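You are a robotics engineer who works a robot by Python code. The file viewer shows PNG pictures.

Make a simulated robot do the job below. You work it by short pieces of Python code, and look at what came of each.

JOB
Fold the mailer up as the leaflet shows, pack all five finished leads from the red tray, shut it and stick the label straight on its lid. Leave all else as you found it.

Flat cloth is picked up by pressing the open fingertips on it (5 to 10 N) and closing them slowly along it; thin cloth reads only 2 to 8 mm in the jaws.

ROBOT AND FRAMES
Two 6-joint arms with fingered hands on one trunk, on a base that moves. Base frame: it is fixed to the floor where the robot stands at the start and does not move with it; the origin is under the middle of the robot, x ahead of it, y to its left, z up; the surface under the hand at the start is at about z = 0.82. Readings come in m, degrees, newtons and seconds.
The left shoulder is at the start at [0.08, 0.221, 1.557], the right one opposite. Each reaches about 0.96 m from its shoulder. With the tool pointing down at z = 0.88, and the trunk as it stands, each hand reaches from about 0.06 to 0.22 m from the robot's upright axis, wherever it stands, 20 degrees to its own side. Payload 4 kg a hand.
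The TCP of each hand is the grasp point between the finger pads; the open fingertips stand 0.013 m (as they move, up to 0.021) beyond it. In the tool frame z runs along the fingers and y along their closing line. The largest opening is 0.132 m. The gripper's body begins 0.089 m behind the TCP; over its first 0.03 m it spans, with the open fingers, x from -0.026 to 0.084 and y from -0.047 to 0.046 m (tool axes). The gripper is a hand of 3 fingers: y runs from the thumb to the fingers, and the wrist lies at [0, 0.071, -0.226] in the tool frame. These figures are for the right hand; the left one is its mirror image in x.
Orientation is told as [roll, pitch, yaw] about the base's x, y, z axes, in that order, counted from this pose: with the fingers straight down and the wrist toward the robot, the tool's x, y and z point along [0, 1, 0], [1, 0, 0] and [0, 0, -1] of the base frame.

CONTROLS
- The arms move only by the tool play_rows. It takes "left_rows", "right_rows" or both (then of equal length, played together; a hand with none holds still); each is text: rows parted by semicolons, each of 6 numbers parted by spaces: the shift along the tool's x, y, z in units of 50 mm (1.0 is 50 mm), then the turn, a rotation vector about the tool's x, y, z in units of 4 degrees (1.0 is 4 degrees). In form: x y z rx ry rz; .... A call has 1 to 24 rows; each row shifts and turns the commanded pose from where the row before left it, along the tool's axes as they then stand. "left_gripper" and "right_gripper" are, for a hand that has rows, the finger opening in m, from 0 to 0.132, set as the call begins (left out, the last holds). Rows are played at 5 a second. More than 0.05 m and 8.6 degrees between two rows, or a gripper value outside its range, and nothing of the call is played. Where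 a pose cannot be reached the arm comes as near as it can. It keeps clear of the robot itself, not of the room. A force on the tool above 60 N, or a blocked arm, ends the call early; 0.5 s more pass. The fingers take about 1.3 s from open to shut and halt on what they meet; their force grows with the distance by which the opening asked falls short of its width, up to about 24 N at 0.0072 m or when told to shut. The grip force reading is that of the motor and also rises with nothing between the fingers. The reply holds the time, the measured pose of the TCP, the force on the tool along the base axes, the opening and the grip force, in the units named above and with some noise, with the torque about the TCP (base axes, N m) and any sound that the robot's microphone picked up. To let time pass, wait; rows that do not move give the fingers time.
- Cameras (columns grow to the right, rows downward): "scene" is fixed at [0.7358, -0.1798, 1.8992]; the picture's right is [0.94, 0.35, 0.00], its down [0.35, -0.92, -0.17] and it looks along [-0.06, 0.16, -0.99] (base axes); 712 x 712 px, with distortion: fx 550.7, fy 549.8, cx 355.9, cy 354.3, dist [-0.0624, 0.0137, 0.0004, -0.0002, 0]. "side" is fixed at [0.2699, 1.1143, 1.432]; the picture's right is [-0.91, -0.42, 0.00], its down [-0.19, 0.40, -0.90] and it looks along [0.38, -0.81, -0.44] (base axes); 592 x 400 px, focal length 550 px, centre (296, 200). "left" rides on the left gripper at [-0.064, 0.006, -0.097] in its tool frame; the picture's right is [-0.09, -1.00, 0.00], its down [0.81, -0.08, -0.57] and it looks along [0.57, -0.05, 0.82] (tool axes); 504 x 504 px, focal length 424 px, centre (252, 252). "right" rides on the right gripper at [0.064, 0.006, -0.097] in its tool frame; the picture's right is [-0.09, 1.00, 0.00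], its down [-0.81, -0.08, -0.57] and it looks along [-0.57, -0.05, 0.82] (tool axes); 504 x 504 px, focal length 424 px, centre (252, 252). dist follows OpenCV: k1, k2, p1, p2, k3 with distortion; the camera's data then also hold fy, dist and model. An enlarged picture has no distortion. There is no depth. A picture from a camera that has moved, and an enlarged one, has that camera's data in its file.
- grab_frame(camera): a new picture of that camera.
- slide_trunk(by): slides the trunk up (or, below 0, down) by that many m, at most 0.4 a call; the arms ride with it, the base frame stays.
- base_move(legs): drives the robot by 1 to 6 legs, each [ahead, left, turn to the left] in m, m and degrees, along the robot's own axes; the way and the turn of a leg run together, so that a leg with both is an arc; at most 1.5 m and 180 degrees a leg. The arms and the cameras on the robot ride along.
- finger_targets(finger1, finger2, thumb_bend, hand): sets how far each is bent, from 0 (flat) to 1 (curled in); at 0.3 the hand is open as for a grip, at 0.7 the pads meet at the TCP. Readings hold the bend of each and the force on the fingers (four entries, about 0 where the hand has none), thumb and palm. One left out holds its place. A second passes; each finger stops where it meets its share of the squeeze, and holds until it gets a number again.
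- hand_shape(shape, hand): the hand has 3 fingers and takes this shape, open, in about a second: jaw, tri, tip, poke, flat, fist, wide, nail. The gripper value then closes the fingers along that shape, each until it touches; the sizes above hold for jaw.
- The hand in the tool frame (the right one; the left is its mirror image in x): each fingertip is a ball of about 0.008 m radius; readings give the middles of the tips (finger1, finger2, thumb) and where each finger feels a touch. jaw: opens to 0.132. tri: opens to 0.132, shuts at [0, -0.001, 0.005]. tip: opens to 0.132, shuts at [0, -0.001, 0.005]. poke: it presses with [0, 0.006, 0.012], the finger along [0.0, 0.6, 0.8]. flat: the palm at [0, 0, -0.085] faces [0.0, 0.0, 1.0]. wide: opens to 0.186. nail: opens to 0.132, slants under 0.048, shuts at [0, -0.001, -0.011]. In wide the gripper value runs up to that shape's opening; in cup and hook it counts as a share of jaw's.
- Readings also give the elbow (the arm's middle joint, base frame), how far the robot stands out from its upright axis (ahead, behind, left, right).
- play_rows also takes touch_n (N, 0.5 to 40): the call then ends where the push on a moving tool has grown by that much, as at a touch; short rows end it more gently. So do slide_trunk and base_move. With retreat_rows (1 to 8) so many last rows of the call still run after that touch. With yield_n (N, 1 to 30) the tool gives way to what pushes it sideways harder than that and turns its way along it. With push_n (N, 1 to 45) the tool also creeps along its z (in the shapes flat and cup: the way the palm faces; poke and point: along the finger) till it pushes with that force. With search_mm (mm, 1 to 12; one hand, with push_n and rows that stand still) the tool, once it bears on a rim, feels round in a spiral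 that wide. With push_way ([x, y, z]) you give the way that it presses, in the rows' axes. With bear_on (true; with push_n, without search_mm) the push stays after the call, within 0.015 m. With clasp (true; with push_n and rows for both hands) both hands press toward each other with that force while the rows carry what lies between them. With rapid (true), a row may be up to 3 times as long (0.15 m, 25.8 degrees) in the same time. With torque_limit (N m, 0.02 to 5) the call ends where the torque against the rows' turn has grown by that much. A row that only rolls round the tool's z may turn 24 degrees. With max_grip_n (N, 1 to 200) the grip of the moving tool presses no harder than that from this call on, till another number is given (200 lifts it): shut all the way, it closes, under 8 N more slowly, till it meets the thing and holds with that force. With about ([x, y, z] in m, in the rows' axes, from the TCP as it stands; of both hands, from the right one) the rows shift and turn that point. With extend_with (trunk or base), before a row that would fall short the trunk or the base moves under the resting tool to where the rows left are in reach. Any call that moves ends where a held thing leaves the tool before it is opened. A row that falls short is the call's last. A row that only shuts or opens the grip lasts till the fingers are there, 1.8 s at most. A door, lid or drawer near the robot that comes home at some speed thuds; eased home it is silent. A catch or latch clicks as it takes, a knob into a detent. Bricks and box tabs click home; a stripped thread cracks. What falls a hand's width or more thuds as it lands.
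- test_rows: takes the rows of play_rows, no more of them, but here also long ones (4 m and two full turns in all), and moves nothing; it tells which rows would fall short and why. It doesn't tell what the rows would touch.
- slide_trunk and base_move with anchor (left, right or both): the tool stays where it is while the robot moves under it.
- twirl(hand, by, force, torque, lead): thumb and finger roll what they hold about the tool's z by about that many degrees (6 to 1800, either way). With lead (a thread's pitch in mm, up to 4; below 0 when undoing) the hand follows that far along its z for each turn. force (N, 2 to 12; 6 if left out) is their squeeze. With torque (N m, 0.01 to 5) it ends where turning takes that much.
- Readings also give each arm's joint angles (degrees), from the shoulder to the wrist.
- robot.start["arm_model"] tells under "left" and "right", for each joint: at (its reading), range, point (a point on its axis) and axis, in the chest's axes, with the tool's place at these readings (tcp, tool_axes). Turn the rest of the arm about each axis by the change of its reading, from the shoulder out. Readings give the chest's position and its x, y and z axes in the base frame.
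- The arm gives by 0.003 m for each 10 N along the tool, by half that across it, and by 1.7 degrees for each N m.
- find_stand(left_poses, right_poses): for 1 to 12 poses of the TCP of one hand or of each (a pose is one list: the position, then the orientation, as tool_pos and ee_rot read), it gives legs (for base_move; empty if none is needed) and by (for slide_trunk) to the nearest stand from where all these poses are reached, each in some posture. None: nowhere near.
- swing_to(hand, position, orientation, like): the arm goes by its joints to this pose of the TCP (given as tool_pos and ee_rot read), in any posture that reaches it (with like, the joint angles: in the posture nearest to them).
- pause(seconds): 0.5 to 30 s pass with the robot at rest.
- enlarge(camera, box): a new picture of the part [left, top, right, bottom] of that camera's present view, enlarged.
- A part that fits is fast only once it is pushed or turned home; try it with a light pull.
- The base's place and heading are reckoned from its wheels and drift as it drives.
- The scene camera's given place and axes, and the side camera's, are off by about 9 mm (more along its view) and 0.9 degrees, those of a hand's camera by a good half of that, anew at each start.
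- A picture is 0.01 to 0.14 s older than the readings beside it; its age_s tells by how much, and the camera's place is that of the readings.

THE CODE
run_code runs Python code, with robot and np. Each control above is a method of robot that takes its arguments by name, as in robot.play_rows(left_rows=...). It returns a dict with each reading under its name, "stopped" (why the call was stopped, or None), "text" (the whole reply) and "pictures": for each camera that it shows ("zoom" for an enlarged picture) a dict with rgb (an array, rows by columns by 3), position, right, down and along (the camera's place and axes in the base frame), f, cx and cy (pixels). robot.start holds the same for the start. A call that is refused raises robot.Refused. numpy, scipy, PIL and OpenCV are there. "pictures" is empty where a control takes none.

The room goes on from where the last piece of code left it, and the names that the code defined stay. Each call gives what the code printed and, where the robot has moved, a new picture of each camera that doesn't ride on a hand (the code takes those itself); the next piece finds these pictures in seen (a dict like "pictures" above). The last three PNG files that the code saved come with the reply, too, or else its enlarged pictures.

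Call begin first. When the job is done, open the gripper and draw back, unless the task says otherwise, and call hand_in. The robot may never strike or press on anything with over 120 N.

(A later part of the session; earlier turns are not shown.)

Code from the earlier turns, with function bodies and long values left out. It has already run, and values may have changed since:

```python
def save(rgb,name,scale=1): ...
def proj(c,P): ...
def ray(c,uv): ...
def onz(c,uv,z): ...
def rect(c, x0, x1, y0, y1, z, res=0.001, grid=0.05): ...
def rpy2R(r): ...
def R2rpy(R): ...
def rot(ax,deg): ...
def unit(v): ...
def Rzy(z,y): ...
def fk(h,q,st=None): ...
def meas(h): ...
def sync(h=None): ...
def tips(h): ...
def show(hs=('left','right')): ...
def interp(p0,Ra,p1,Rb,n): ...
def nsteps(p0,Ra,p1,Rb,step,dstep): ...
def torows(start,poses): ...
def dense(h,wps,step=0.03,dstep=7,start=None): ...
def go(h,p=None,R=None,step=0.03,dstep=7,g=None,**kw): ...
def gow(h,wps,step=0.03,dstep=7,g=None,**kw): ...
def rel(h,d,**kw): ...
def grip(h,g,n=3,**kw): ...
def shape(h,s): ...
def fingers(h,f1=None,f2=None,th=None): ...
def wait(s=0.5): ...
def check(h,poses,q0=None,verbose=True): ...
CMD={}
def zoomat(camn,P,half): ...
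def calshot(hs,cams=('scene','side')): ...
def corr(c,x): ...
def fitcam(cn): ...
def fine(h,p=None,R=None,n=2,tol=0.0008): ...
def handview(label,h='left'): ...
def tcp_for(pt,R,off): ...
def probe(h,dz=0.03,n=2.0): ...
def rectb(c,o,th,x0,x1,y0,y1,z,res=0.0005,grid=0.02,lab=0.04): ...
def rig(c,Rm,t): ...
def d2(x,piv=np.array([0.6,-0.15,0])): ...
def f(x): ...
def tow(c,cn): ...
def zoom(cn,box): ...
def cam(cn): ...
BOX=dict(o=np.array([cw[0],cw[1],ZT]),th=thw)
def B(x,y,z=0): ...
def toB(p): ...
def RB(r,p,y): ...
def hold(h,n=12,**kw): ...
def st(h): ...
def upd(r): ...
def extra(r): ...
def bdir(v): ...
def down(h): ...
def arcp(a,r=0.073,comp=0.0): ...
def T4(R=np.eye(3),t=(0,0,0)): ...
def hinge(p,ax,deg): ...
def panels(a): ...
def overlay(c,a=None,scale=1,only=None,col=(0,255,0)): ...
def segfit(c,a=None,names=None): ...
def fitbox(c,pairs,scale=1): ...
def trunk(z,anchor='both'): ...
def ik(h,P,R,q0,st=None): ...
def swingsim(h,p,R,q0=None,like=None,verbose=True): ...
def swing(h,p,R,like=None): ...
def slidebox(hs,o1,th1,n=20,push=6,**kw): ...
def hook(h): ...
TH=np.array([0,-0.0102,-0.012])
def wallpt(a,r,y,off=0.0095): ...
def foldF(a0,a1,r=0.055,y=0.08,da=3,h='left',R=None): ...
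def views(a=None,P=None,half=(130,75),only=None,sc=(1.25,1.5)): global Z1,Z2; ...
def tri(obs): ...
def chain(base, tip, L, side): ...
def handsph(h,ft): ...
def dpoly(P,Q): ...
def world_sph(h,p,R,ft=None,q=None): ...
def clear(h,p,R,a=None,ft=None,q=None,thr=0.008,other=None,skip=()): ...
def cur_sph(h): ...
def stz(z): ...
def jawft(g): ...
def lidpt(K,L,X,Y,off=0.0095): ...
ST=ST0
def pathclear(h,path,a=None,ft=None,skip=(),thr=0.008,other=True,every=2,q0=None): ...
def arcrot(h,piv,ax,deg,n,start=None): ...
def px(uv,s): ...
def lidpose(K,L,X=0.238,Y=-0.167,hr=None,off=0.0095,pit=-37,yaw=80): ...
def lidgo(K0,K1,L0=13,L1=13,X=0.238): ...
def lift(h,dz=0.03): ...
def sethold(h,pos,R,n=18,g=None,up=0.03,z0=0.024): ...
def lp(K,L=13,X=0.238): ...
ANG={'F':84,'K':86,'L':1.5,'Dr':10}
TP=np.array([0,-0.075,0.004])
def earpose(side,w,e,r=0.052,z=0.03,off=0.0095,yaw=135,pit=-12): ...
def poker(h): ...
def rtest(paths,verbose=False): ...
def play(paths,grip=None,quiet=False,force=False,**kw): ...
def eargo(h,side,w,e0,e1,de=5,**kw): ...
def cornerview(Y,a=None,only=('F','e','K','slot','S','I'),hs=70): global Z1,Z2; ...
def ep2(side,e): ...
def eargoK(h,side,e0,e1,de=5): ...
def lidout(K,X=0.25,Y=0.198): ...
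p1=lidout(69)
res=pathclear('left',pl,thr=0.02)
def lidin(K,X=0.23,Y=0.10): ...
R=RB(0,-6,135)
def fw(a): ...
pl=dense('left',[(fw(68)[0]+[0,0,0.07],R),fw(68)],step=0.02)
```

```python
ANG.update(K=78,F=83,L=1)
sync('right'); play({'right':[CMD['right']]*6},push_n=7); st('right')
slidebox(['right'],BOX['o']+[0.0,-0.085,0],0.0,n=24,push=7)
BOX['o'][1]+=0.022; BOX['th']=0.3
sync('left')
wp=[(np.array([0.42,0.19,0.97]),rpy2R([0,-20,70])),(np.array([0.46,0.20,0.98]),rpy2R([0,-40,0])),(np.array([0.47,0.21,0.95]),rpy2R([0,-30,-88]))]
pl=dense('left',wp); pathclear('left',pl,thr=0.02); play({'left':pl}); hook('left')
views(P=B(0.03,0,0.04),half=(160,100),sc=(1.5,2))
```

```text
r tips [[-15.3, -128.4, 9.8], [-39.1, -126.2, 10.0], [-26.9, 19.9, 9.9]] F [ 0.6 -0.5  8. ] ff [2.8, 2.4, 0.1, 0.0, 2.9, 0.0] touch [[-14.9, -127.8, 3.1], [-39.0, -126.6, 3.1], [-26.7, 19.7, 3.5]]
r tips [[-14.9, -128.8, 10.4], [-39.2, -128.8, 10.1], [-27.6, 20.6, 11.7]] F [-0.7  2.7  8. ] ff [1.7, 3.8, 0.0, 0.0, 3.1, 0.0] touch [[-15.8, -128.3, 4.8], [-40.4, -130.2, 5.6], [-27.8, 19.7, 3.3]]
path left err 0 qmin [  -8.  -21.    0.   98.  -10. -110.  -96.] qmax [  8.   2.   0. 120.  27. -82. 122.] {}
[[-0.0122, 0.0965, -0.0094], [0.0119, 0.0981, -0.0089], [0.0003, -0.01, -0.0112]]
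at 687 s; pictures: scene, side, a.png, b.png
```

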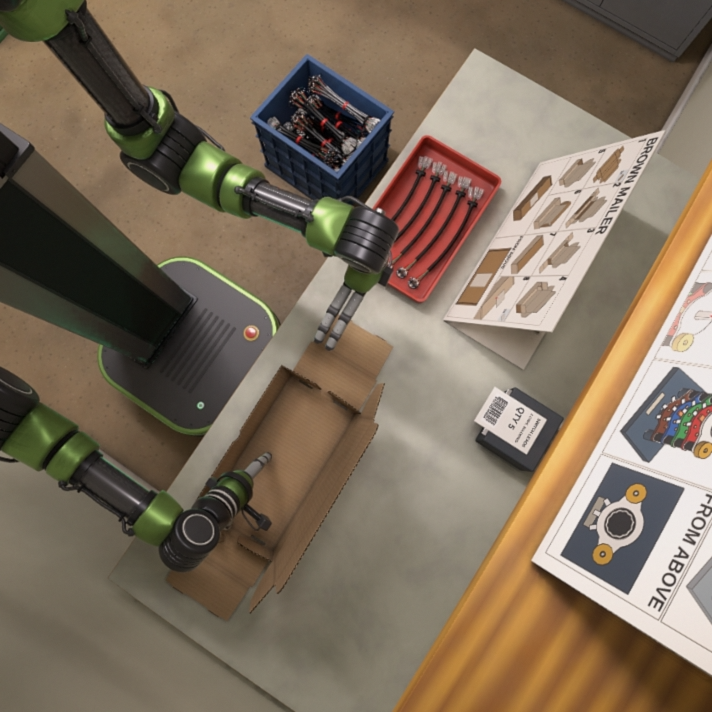

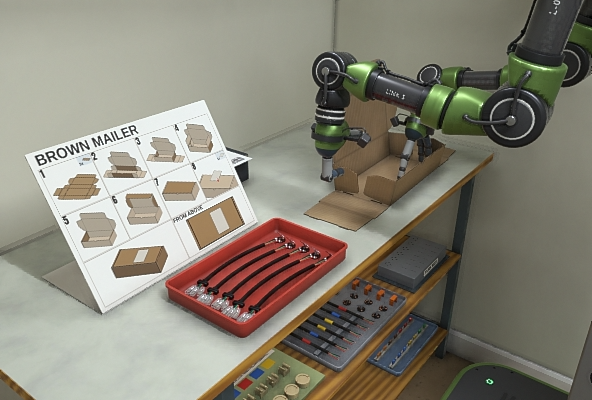

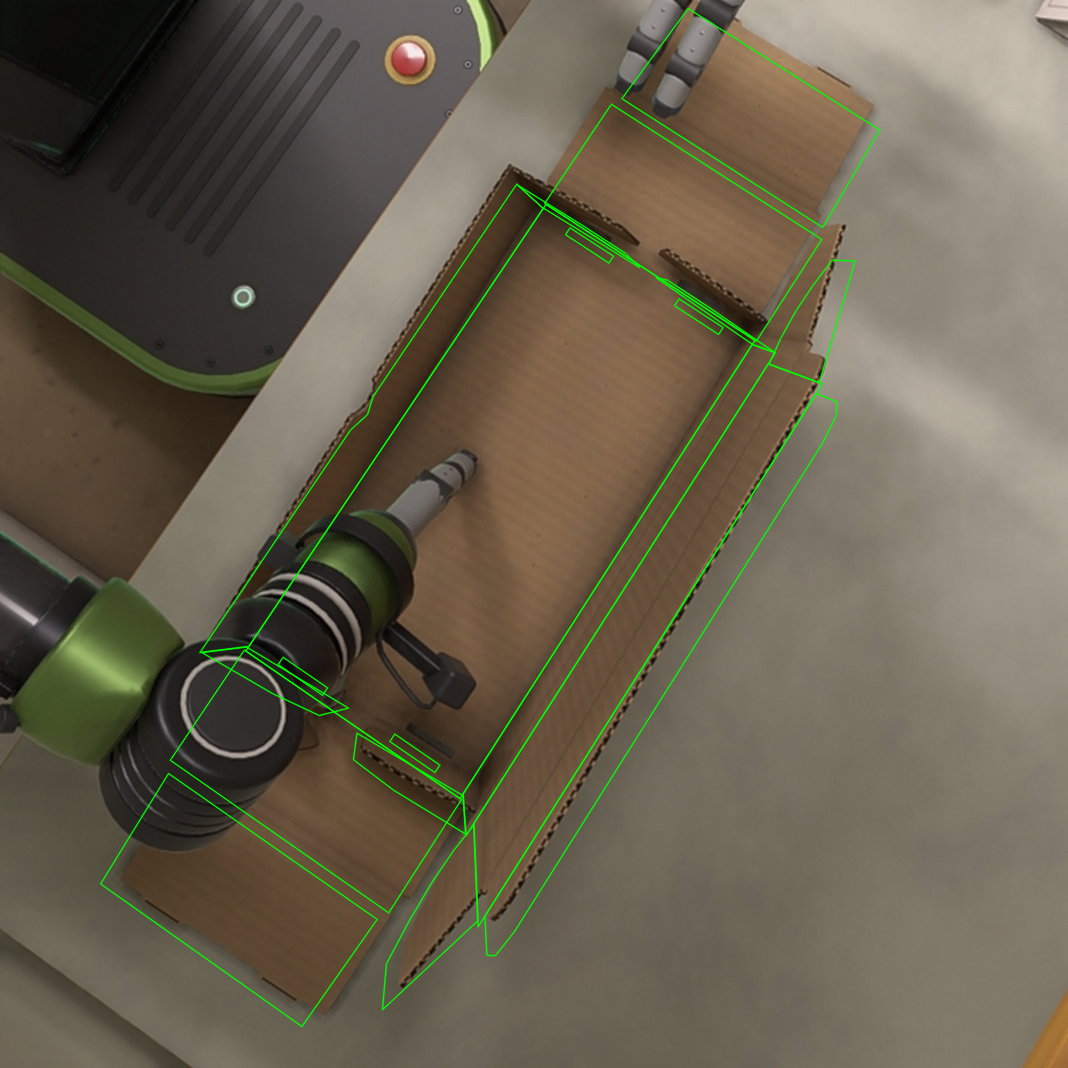

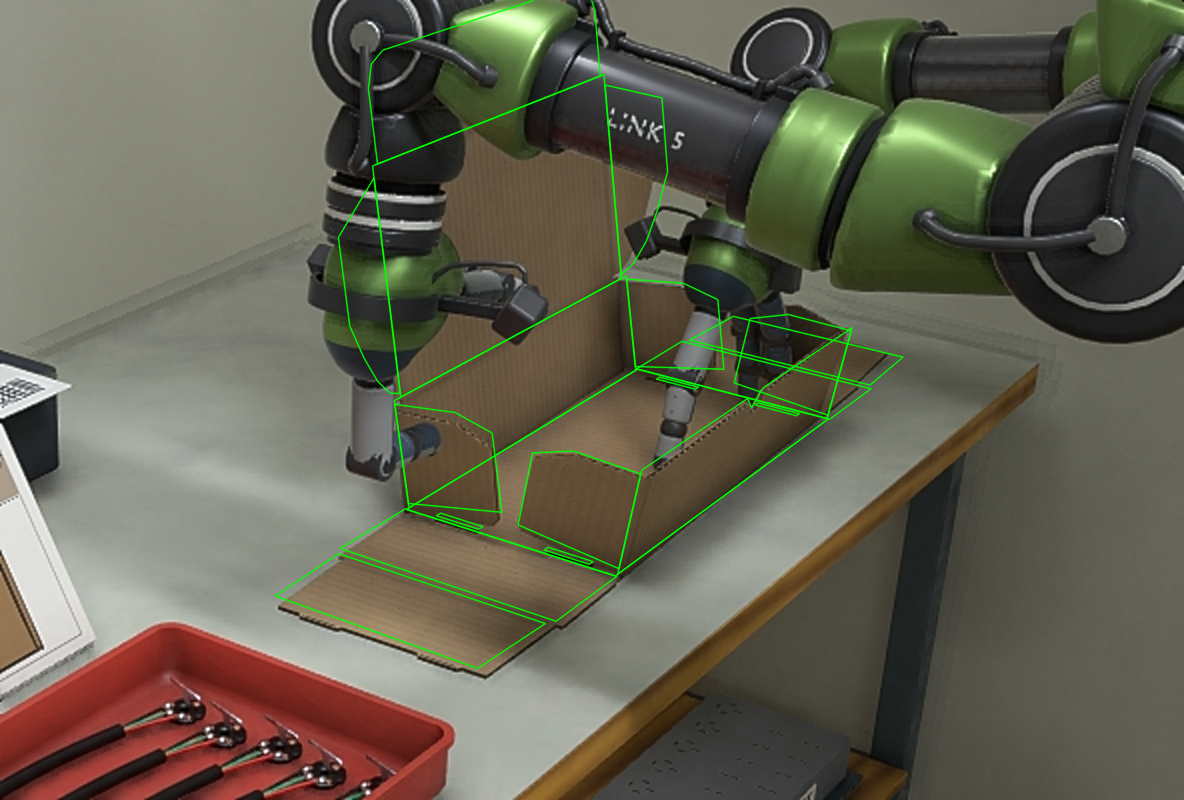

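```python
fitbox(Z1,[((71,309,3),(873,107)),((71,-309,3),(325,1013)),((-71,-309,3),(122,874)),((40,-151.5,3),(430,741))],1.5)
ANG.update(K=81)
lift('right',0.095); st('right')
sethold('right',B(-0.025,-0.052,0),RB(0,0,-90),30,up=0.0)
cornerview(0.16)
```

```text
box [ 0.5037 -0.0858  1.9108] [ 3.4 -2.7 -0.2  1.  -2.7  3.7 -0.2 -2.7]
r tips [[-22.7, -160.7, 104.5], [-47.0, -160.3, 105.2], [-29.2, -11.2, 107.0]] F [ 0.5 -0.1 -0.3] ff [0.0, 0.0, 0.0, 0.0, 0.0, 0.1] touch None
r tips [[-12.5, -124.9, 8.2], [-37.2, -124.7, 8.4], [-25.5, 25.5, 10.5]] F [-3.6 -0.8 29.2] ff [10.3, 5.4, 0.0, 0.1, 13.1, 0.0] touch [[-13.7, -127.8, 3.8], [-37.6, -127.0, 2.9], [-26.0, 26.0, 2.0]]
at 702 s; pictures: scene, side, a.png, b.png
```

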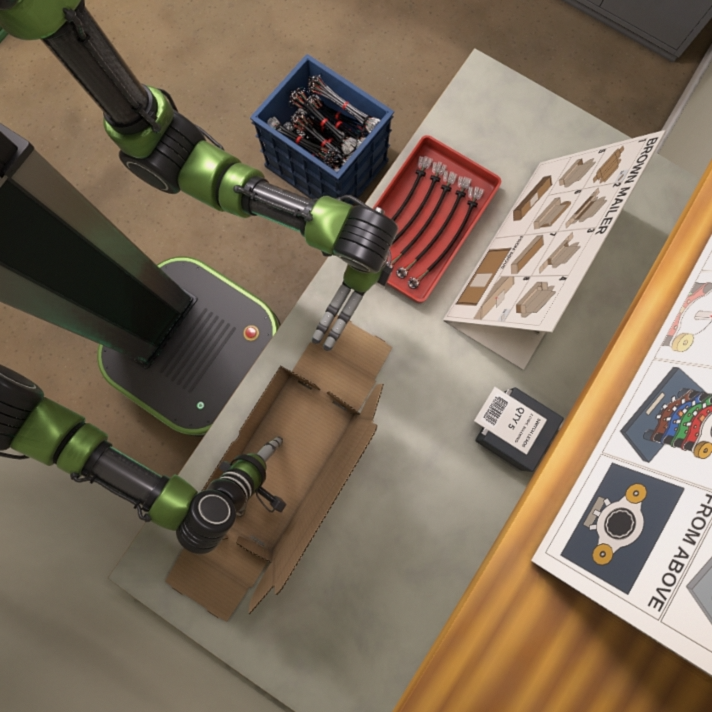

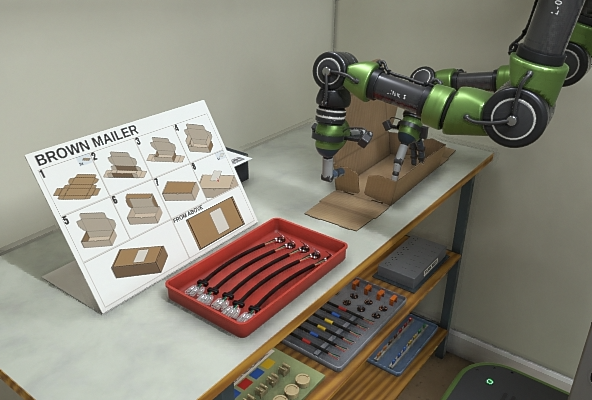

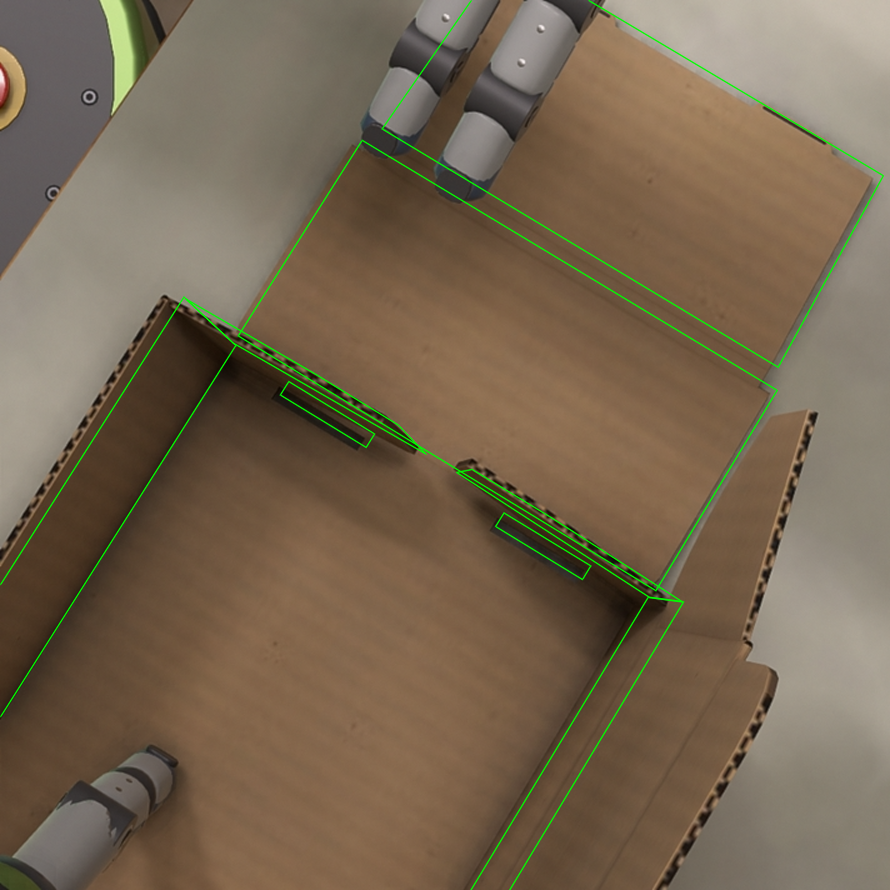

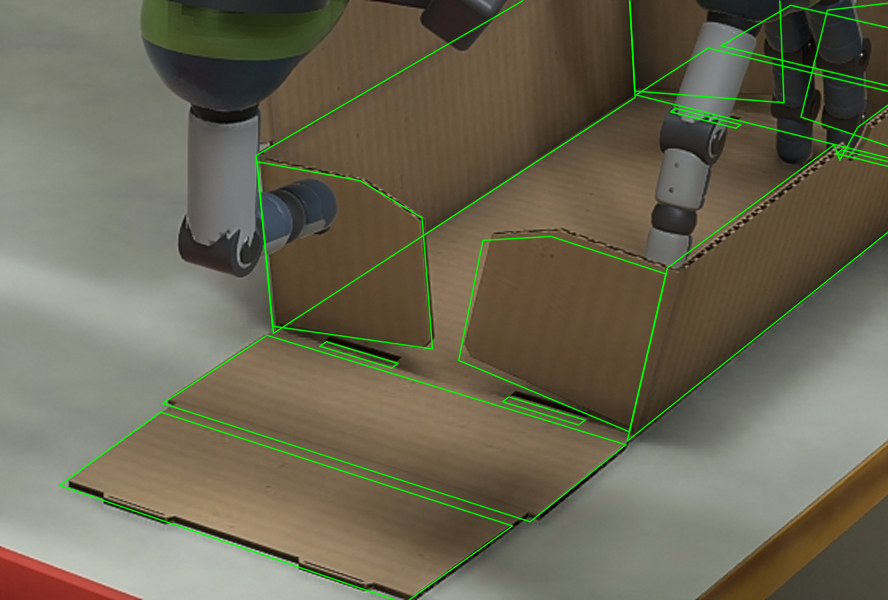

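```python
fitbox(Z1,[((71,309,3),(872,178)),((-40,151.5,3),(321,417)),((40,151.5,3),(541,550)),((77.5,232,3),(768,392))],1.25)
BOX['th']=2.0; ANG.update(F=81)
fingers('left',0,0)
Rl=RB(0,-26,-90); THN=np.array([0,-0.0075,-0.0015]); p0=tcp_for(B(0,0.320,0.008),Rl,THN)
pl=dense('left',[(p0+[0,0,0.04],Rl),p0 is None or (p0,Rl)],step=0.02); pathclear('left',pl,thr=0.015); play({'left':pl}); fine('left')
rel('left',[0,0,-0.014],step=0.001,touch_n=2.5,quiet=True); wait(0.5); st('left')
for i in range(6):
    rel('left',bdir([0,-0.0035,0]),step=0.001,push_n=4,push_way=down('left')); st('left')
    if (np.array(ST['left_ft_force'])@bdir([0,1,0]))>6.5: break
save(zoomat('side',B(0,0.31,0.01),30)['rgb'],'a.png',1.5); hc=cam('left'); save(hc['rgb'],'b.png',1.5)
```

```text
box [ 0.5041 -0.0881  2.3707] [ 2.6 -1.9 -0.8  2.5 -3.9 -0.4  2.1 -0.2]
path left err 0 qmin [  6.   3.   0.  70. -14. -96. -95.] qmax [  6.   8.   0.  94. -11. -78. -91.] {'thTIP/Il': 12, 'thdist/table': 11, 'thTIP/table': 8}
l tips [[-12.2, 225.3, 60.6], [11.6, 224.4, 60.3], [-0.6, 326.5, 10.2]] F [-0.2 -0.5  1.5] ff [0.0, 0.0, 0.1, 0.0, 1.0, 0.0] touch [None, None, [-0.3, 326.6, 0.6]]
l tips [[-12.8, 221.6, 57.3], [11.0, 220.7, 57.0], [-1.0, 322.1, 7.9]] F [-0.3  1.8  4.8] ff [0.0, 0.0, 0.0, 0.1, 4.0, 0.0] touch [None, None, [-0.4, 322.7, -1.6]]
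l tips [[-12.1, 219.0, 58.1], [11.7, 218.1, 57.8], [-0.3, 319.5, 8.7]] F [0.5 1.4 3.7] ff [0.1, 0.0, 0.0, 0.1, 3.0, 0.0] touch [None, None, [-0.1, 319.8, -0.9]]
l tips [[-12.3, 216.7, 58.2], [11.5, 215.8, 57.9], [-0.5, 317.3, 9.0]] F [-0.4  1.2  4.9] ff [0.0, 0.1, 0.0, 0.1, 4.6, 0.0] touch [None, None, [-1.0, 318.2, -0.5]]
l tips [[-11.8, 213.1, 58.3], [12.0, 212.3, 58.1], [0.6, 315.1, 8.2]] F [1.  4.8 5.1] ff [0.1, 0.0, 0.1, 0.0, 8.0, 0.0] touch [None, None, [-0.1, 312.9, -0.0]]
l tips [[-12.1, 211.1, 59.9], [11.8, 210.3, 59.6], [-0.4, 314.6, 8.5]] F [ 0.2 10.3  5.5] ff [0.0, 0.0, 0.0, 0.0, 10.9, 0.0] touch [None, None, [-0.7, 310.5, 0.1]]
at 718 s; pictures: scene, side, a.png, b.png
```

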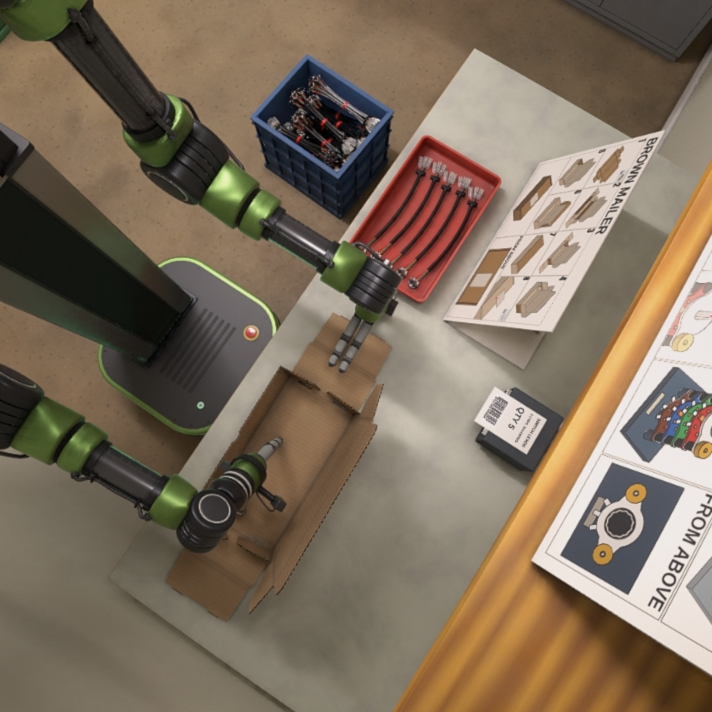

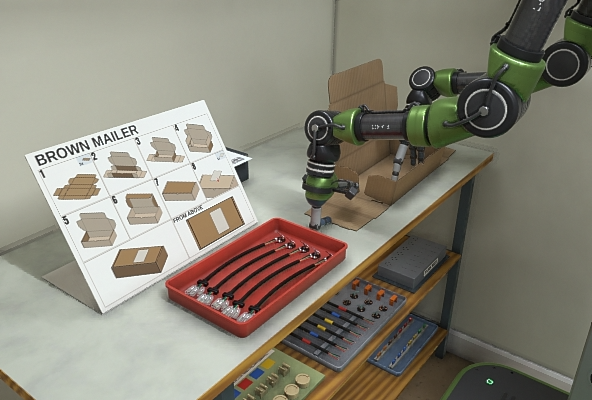

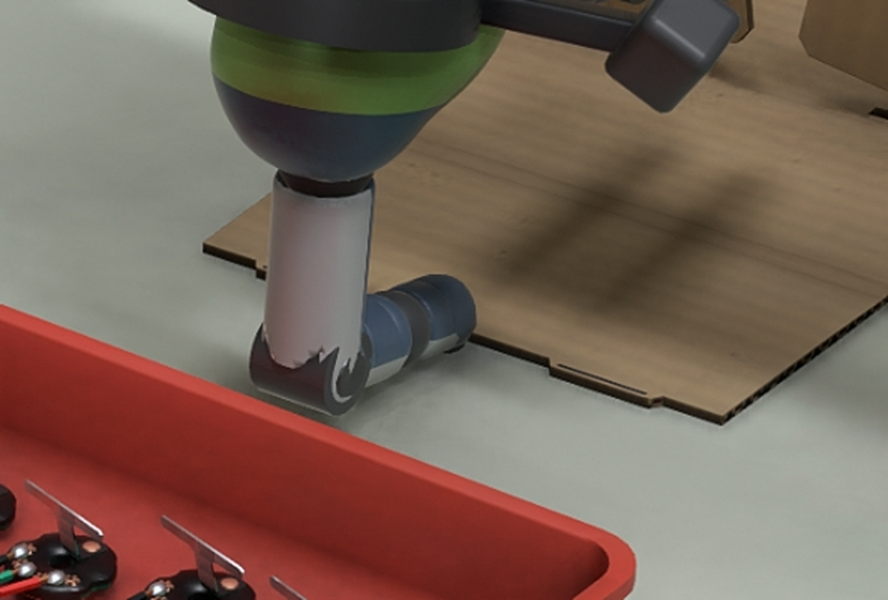

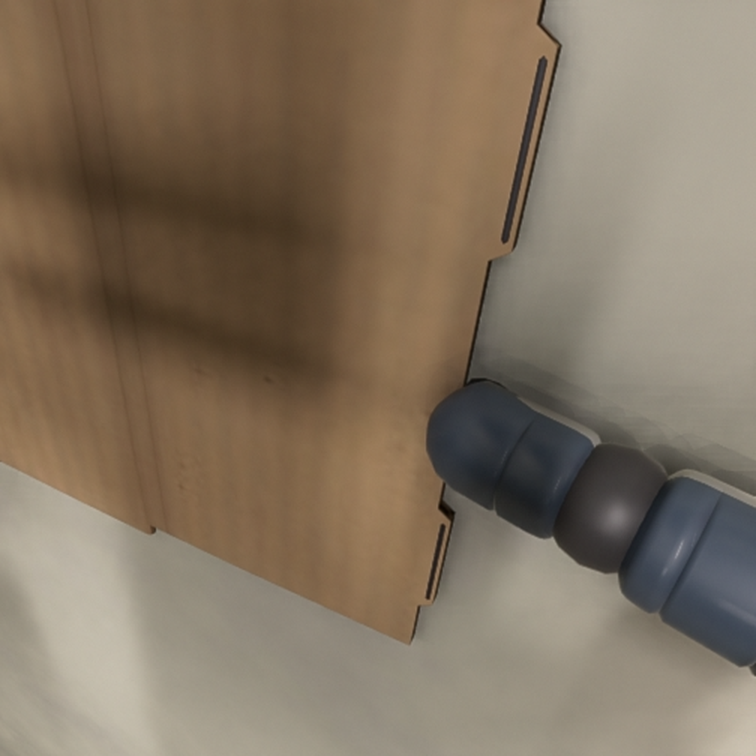

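```python
p0=CMD['left'][0].copy(); Rl=CMD['left'][1]
def arcs(z,r=0.151,extra=0): return p0+bdir([0,-(r-np.sqrt(r*r-z*z))*1.15-extra,z])
play({'left':[(arcs(z),Rl) for z in np.arange(0.001,0.0081,0.001)]}); st('left')
play({'left':[(arcs(z),Rl) for z in np.arange(0.009,0.0201,0.0015)]}); wait(0.5); st('left')
save(zoomat('side',B(0,0.27,0.02),45)['rgb'],'a.png',1.5); hc=cam('left'); save(hc['rgb'],'b.png',1.5)
```

```text
l tips [[-12.0, 209.4, 64.4], [11.8, 208.5, 64.1], [0.0, 313.9, 10.5]] F [-0.4  6.8 -0.7] ff [0.0, 0.0, 0.0, 0.1, 6.5, 0.0] touch [None, None, [-0.1, 307.7, 3.3]]
l tips [[-12.9, 208.1, 77.3], [10.9, 207.2, 77.0], [-0.7, 313.1, 22.3]] F [1.3 7.3 0.9] ff [0.0, 0.1, 0.1, 0.0, 7.3, 0.1] touch [None, None, [-0.8, 307.1, 14.4]]
at 723 s; pictures: scene, side, a.png, b.png
```

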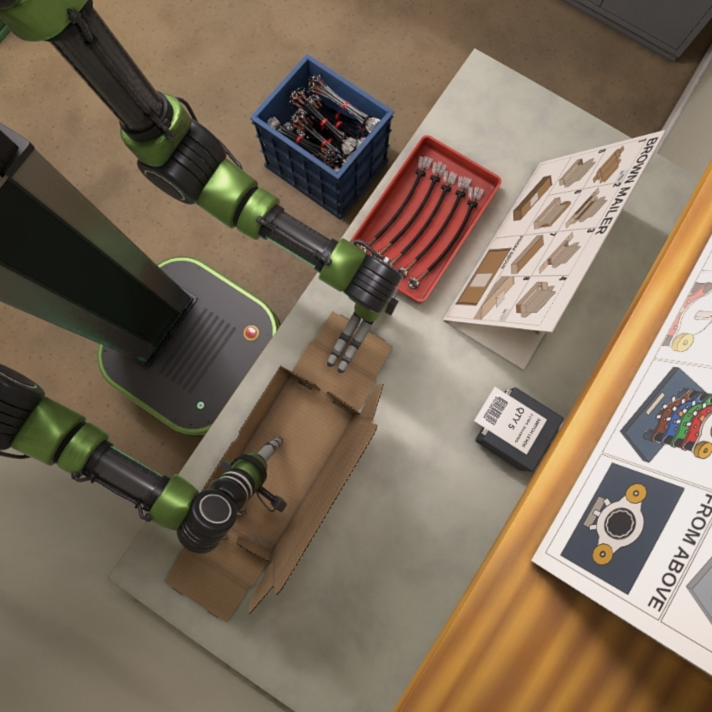

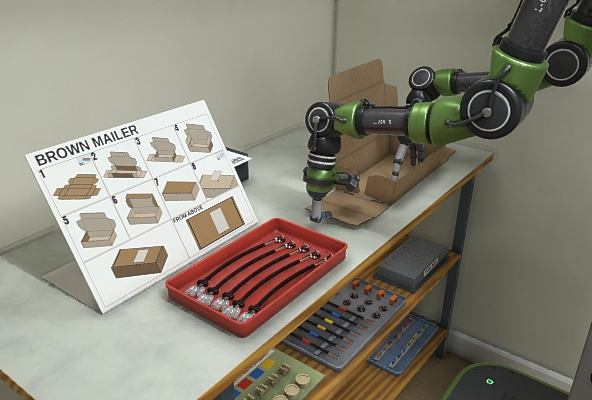

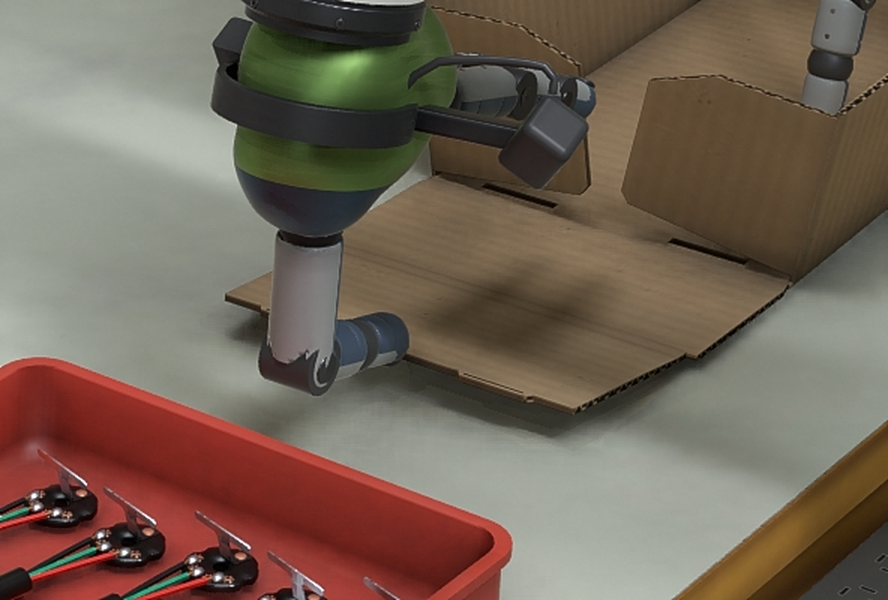

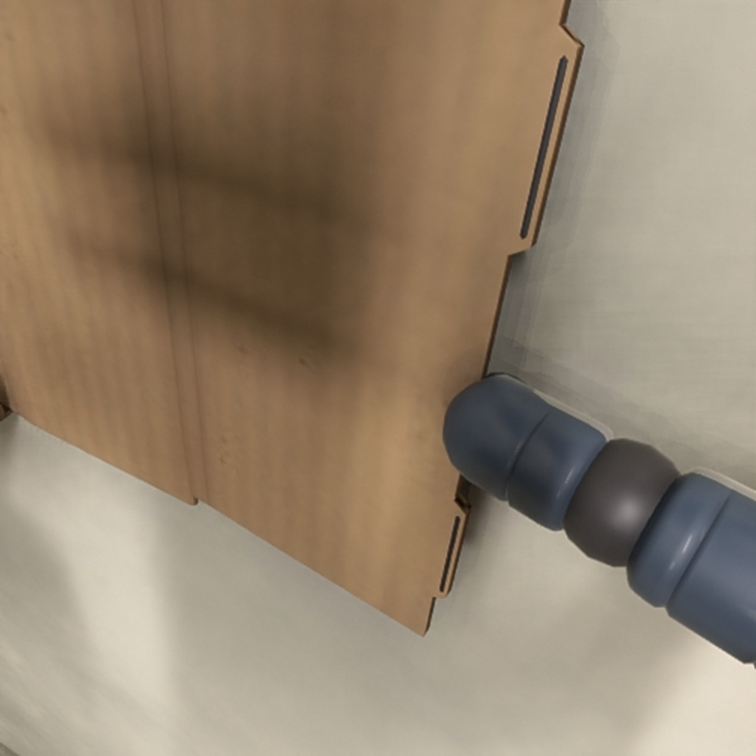

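```python
def sidearc(s,psi,r,R,off,X=0.0): a=np.radians(psi); return tcp_for(B(X,s*(0.158+r*np.cos(a)),0.0015+r*np.sin(a)),R,off),R
print(toB(CMD['left'][0]+CMD['left'][1]@THN))
def rr(psi): return np.interp(psi,[7,16,35,60],[0.148,0.143,0.140,0.130])
for a0,a1 in((7,18),(18,35)):
    play({'left':[sidearc(1,a,rr(a),Rl,THN) for a in np.linspace(a0,a1,12)[1:]]}); wait(0.5); st('left')
save(overlay(zoomat('side',B(0,0.24,0.05),50),{**ANG,'Sl':22,'Il':30},1.5,['Sl','Il']),'a.png'); hc=cam('left'); save(hc['rgb'],'b.png',1.5)
```

```text
[-0.0003  0.3045  0.0207]
l tips [[-12.2, 197.5, 105.1], [11.6, 196.6, 104.7], [-0.1, 301.6, 51.6]] F [-0.7  6.6  2. ] ff [0.0, 0.0, 0.0, 0.0, 6.9, 0.1] touch [None, None, [-0.9, 295.8, 43.2]]
l tips [[-10.7, 173.2, 139.0], [13.1, 172.3, 138.7], [1.6, 275.5, 88.0]] F [0.5 0.6 0.3] ff [0.1, 0.0, 0.1, 0.0, 0.0, 0.0] touch None
at 729 s; pictures: scene, side, a.png, b.png
```

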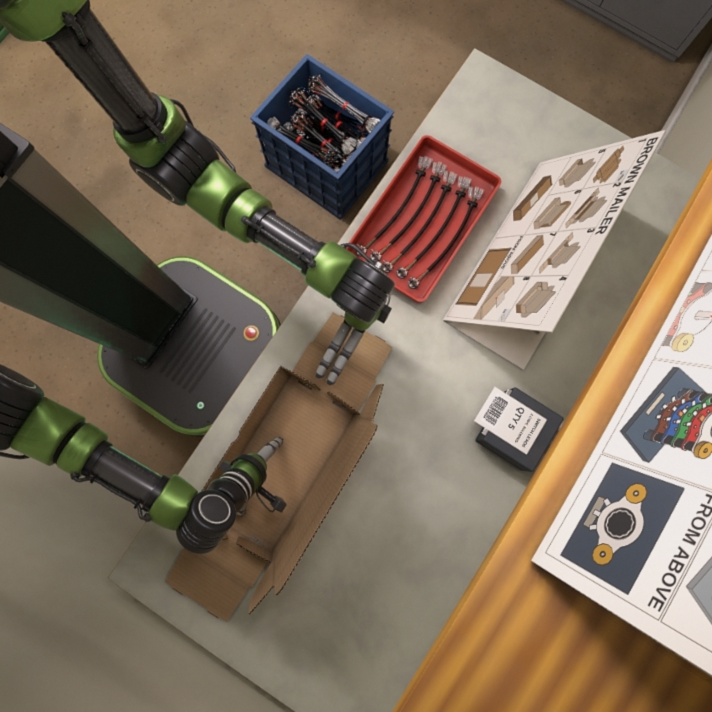

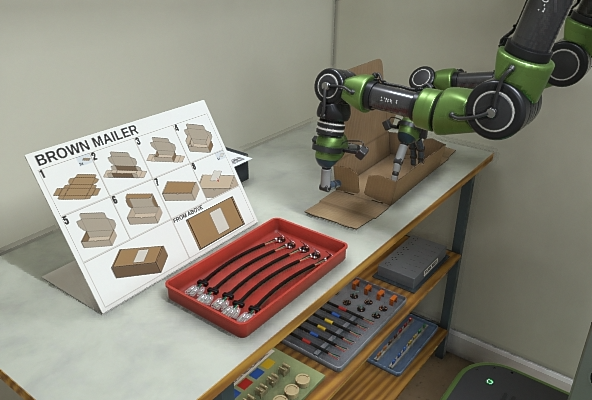

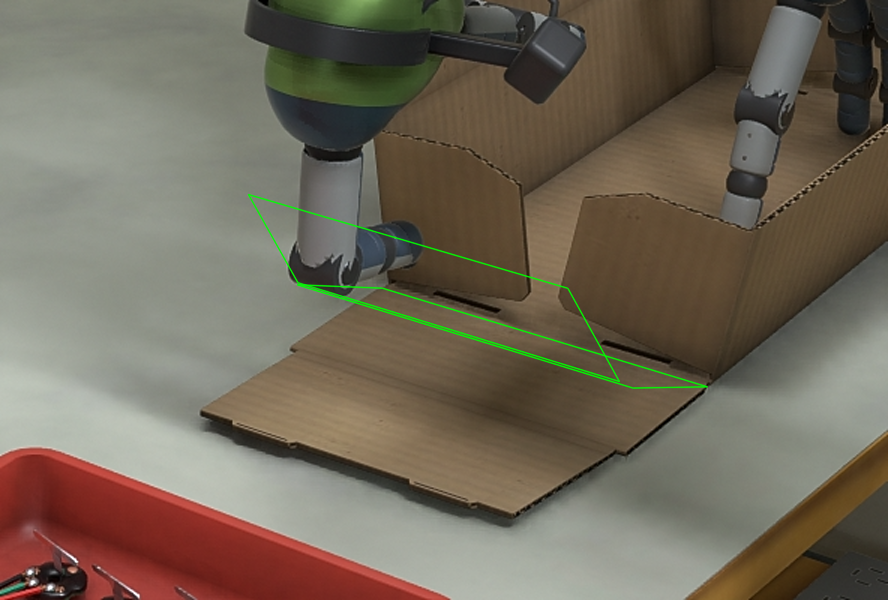

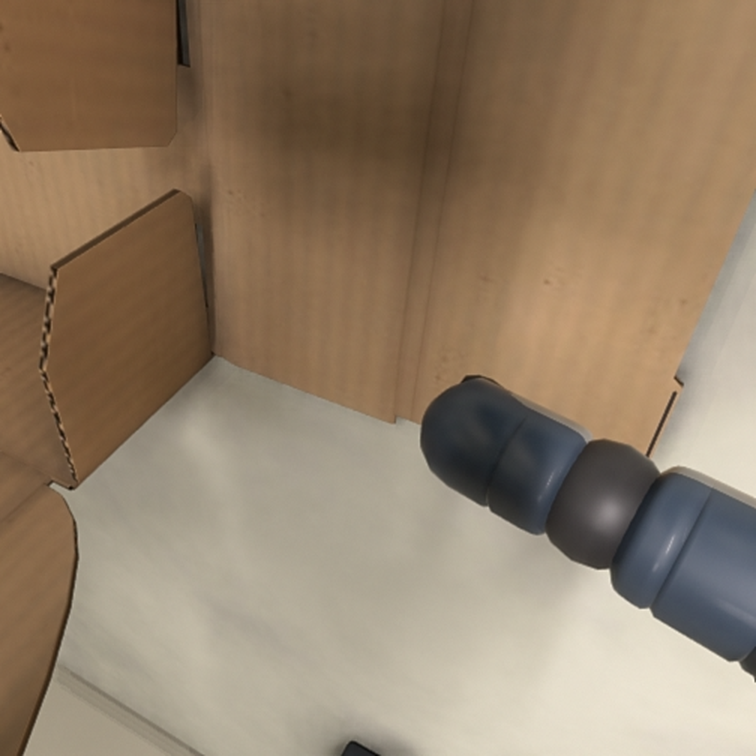

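```python
sync('left'); p0=tcp_for(B(0,0.322,0.008),Rl,THN)
gow('left',[(p0+[0,0,0.05],Rl),(p0,Rl)],step=0.02); fine('left')
rel('left',[0,0,-0.014],step=0.001,touch_n=2.5,quiet=True); wait(0.5); st('left')
za=zoomat('side',B(-0.03,0.31,0.01),22)
for i in range(6):
    rel('left',bdir([0,-0.003,0]),step=0.001,push_n=3,push_way=down('left')); st('left')
    if (np.array(ST['left_ft_force'])@bdir([0,1,0]))>4: break
zb=zoomat('side',B(-0.03,0.31,0.01),22)
save(np.vstack([overlay(za,{**ANG,'Sl':0,'Il':4},1.5,['Il']),overlay(zb,{**ANG,'Sl':0,'Il':4},1.5,['Il'])]),'a.png'); hc=cam('left'); save(hc['rgb'],'b.png',1.5)
```

```text
l tips [[-12.4, 227.1, 60.1], [11.4, 226.2, 59.8], [-0.5, 328.8, 10.0]] F [-0.6 -0.3  1.4] ff [0.0, 0.0, 0.1, 0.0, 0.8, 0.1] touch [None, None, [0.2, 329.3, 0.7]]
l tips [[-12.5, 225.2, 58.5], [11.3, 224.3, 58.3], [-0.4, 327.0, 8.6]] F [-0.9  1.2  3.3] ff [0.0, 0.1, 0.1, 0.1, 2.4, 0.0] touch [None, None, [-0.8, 327.0, -0.4]]
l tips [[-12.4, 222.3, 58.2], [11.4, 221.4, 58.0], [-0.3, 324.1, 8.3]] F [0.5 1.  3.2] ff [0.0, 0.1, 0.0, 0.0, 2.8, 0.1] touch [None, None, [0.4, 323.8, 0.6]]
l tips [[-12.7, 219.4, 57.2], [11.1, 218.5, 57.0], [-0.6, 321.2, 7.3]] F [0.7 0.4 2.7] ff [0.0, 0.1, 0.1, 0.0, 2.5, 0.0] touch [None, None, [0.1, 322.0, -2.1]]
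l tips [[-13.0, 216.5, 58.7], [10.8, 215.6, 58.5], [-0.7, 319.8, 9.9]] F [0.3 0.6 2.3] ff [0.0, 0.0, 0.0, 0.1, 2.8, 0.0] touch [None, None, [-0.0, 318.5, 1.7]]
l tips [[-13.5, 215.9, 58.0], [10.3, 215.0, 57.7], [-1.4, 319.3, 9.1]] F [0.3 1.2 2.8] ff [0.0, 0.0, 0.0, 0.0, 3.8, 0.0] touch [None, None, [-0.6, 315.8, 1.9]]
l tips [[-11.5, 211.7, 59.4], [12.3, 210.8, 59.1], [0.7, 314.7, 9.1]] F [-0.7  4.4  3.4] ff [0.0, 0.1, 0.0, 0.0, 6.9, 0.1] touch [None, None, [0.8, 310.3, 6.1]]
at 743 s; pictures: scene, side, a.png, b.png
```

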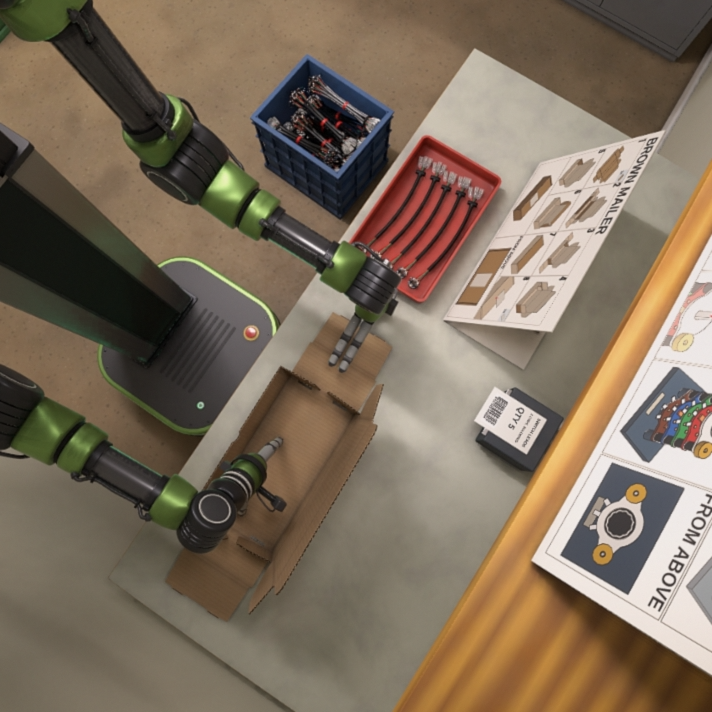

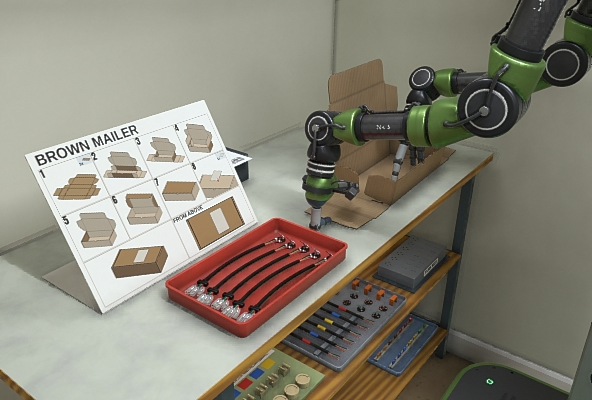

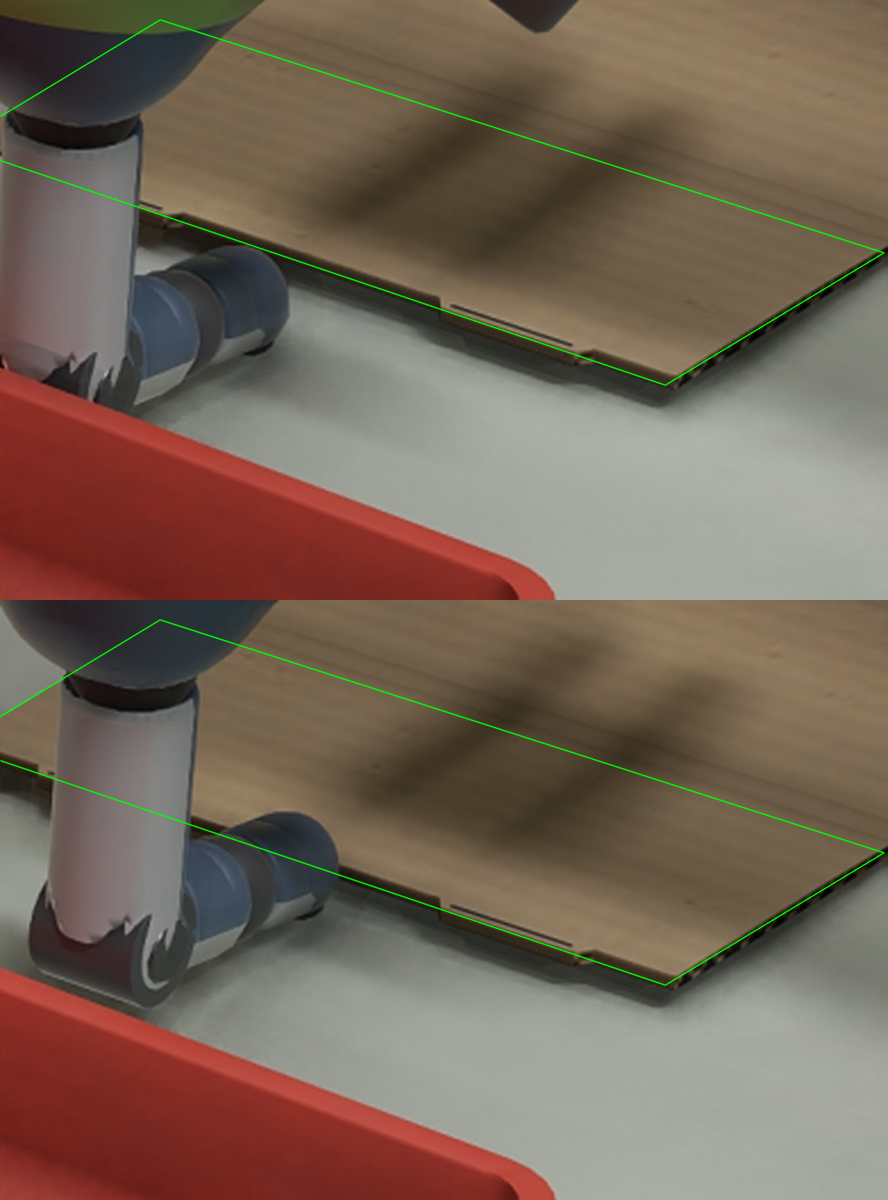

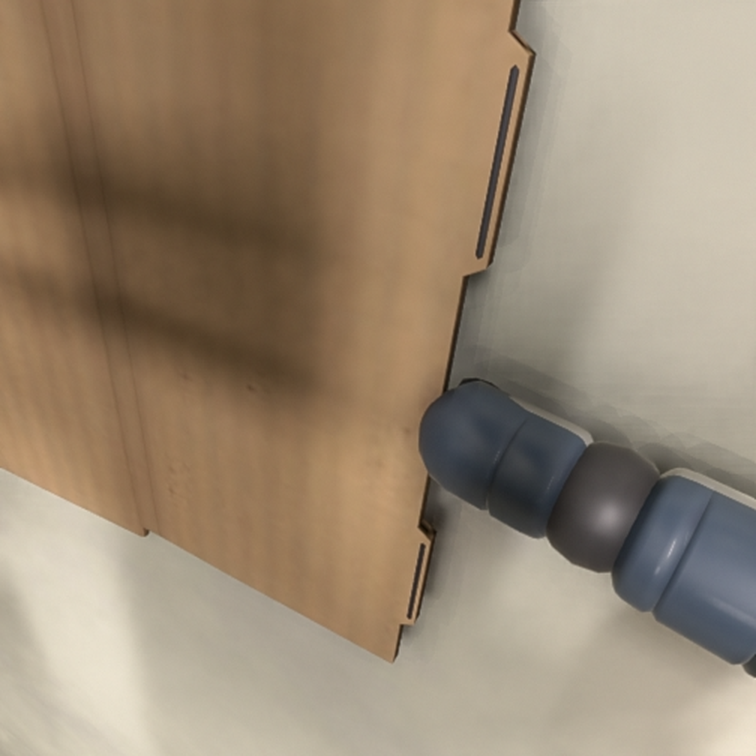

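```python
def ball(s,Y,z,R,X=0.0): return tcp_for(B(X,s*Y,z),R,TH),R
print(toB(CMD['left'][0]+CMD['left'][1]@TH))
pl=[ball(1,0.235+r*np.cos(np.radians(a)),0.002+r*np.sin(np.radians(a)),Rl) for a,r in zip(np.linspace(7,38,16),np.linspace(0.078,0.0775,16))]
play({'left':pl}); wait(0.5); st('left')
pl=[ball(1,Y,z,Rl) for Y,z in zip(np.linspace(0.294,0.266,12),np.linspace(0.050,0.053,12))]
play({'left':pl}); wait(0.5); st('left')
save(overlay(zoomat('side',B(0,0.24,0.05),50),{**ANG,'Sl':10,'Il':55},1.5,['Sl','Il']),'a.png'); hc=cam('left'); save(hc['rgb'],'b.png',1.5)
```

```text
[0.0007 0.3138 0.0094]
l tips [[-12.3, 196.5, 99.4], [11.5, 195.8, 99.2], [-1.0, 300.7, 48.1]] F [1.5 8.  3.3] ff [0.0, 0.0, 0.0, 0.0, 10.1, 0.0] touch [None, None, [-1.2, 294.9, 43.5]]
l tips [[-12.0, 161.4, 102.7], [11.8, 160.8, 102.6], [-0.7, 263.5, 51.4]] F [ 0.7  1.7 -0.8] ff [0.1, 0.1, 0.0, 0.0, 1.6, 0.1] touch [None, None, [-1.1, 258.8, 55.7]]
at 750 s; pictures: scene, side, a.png, b.png
```

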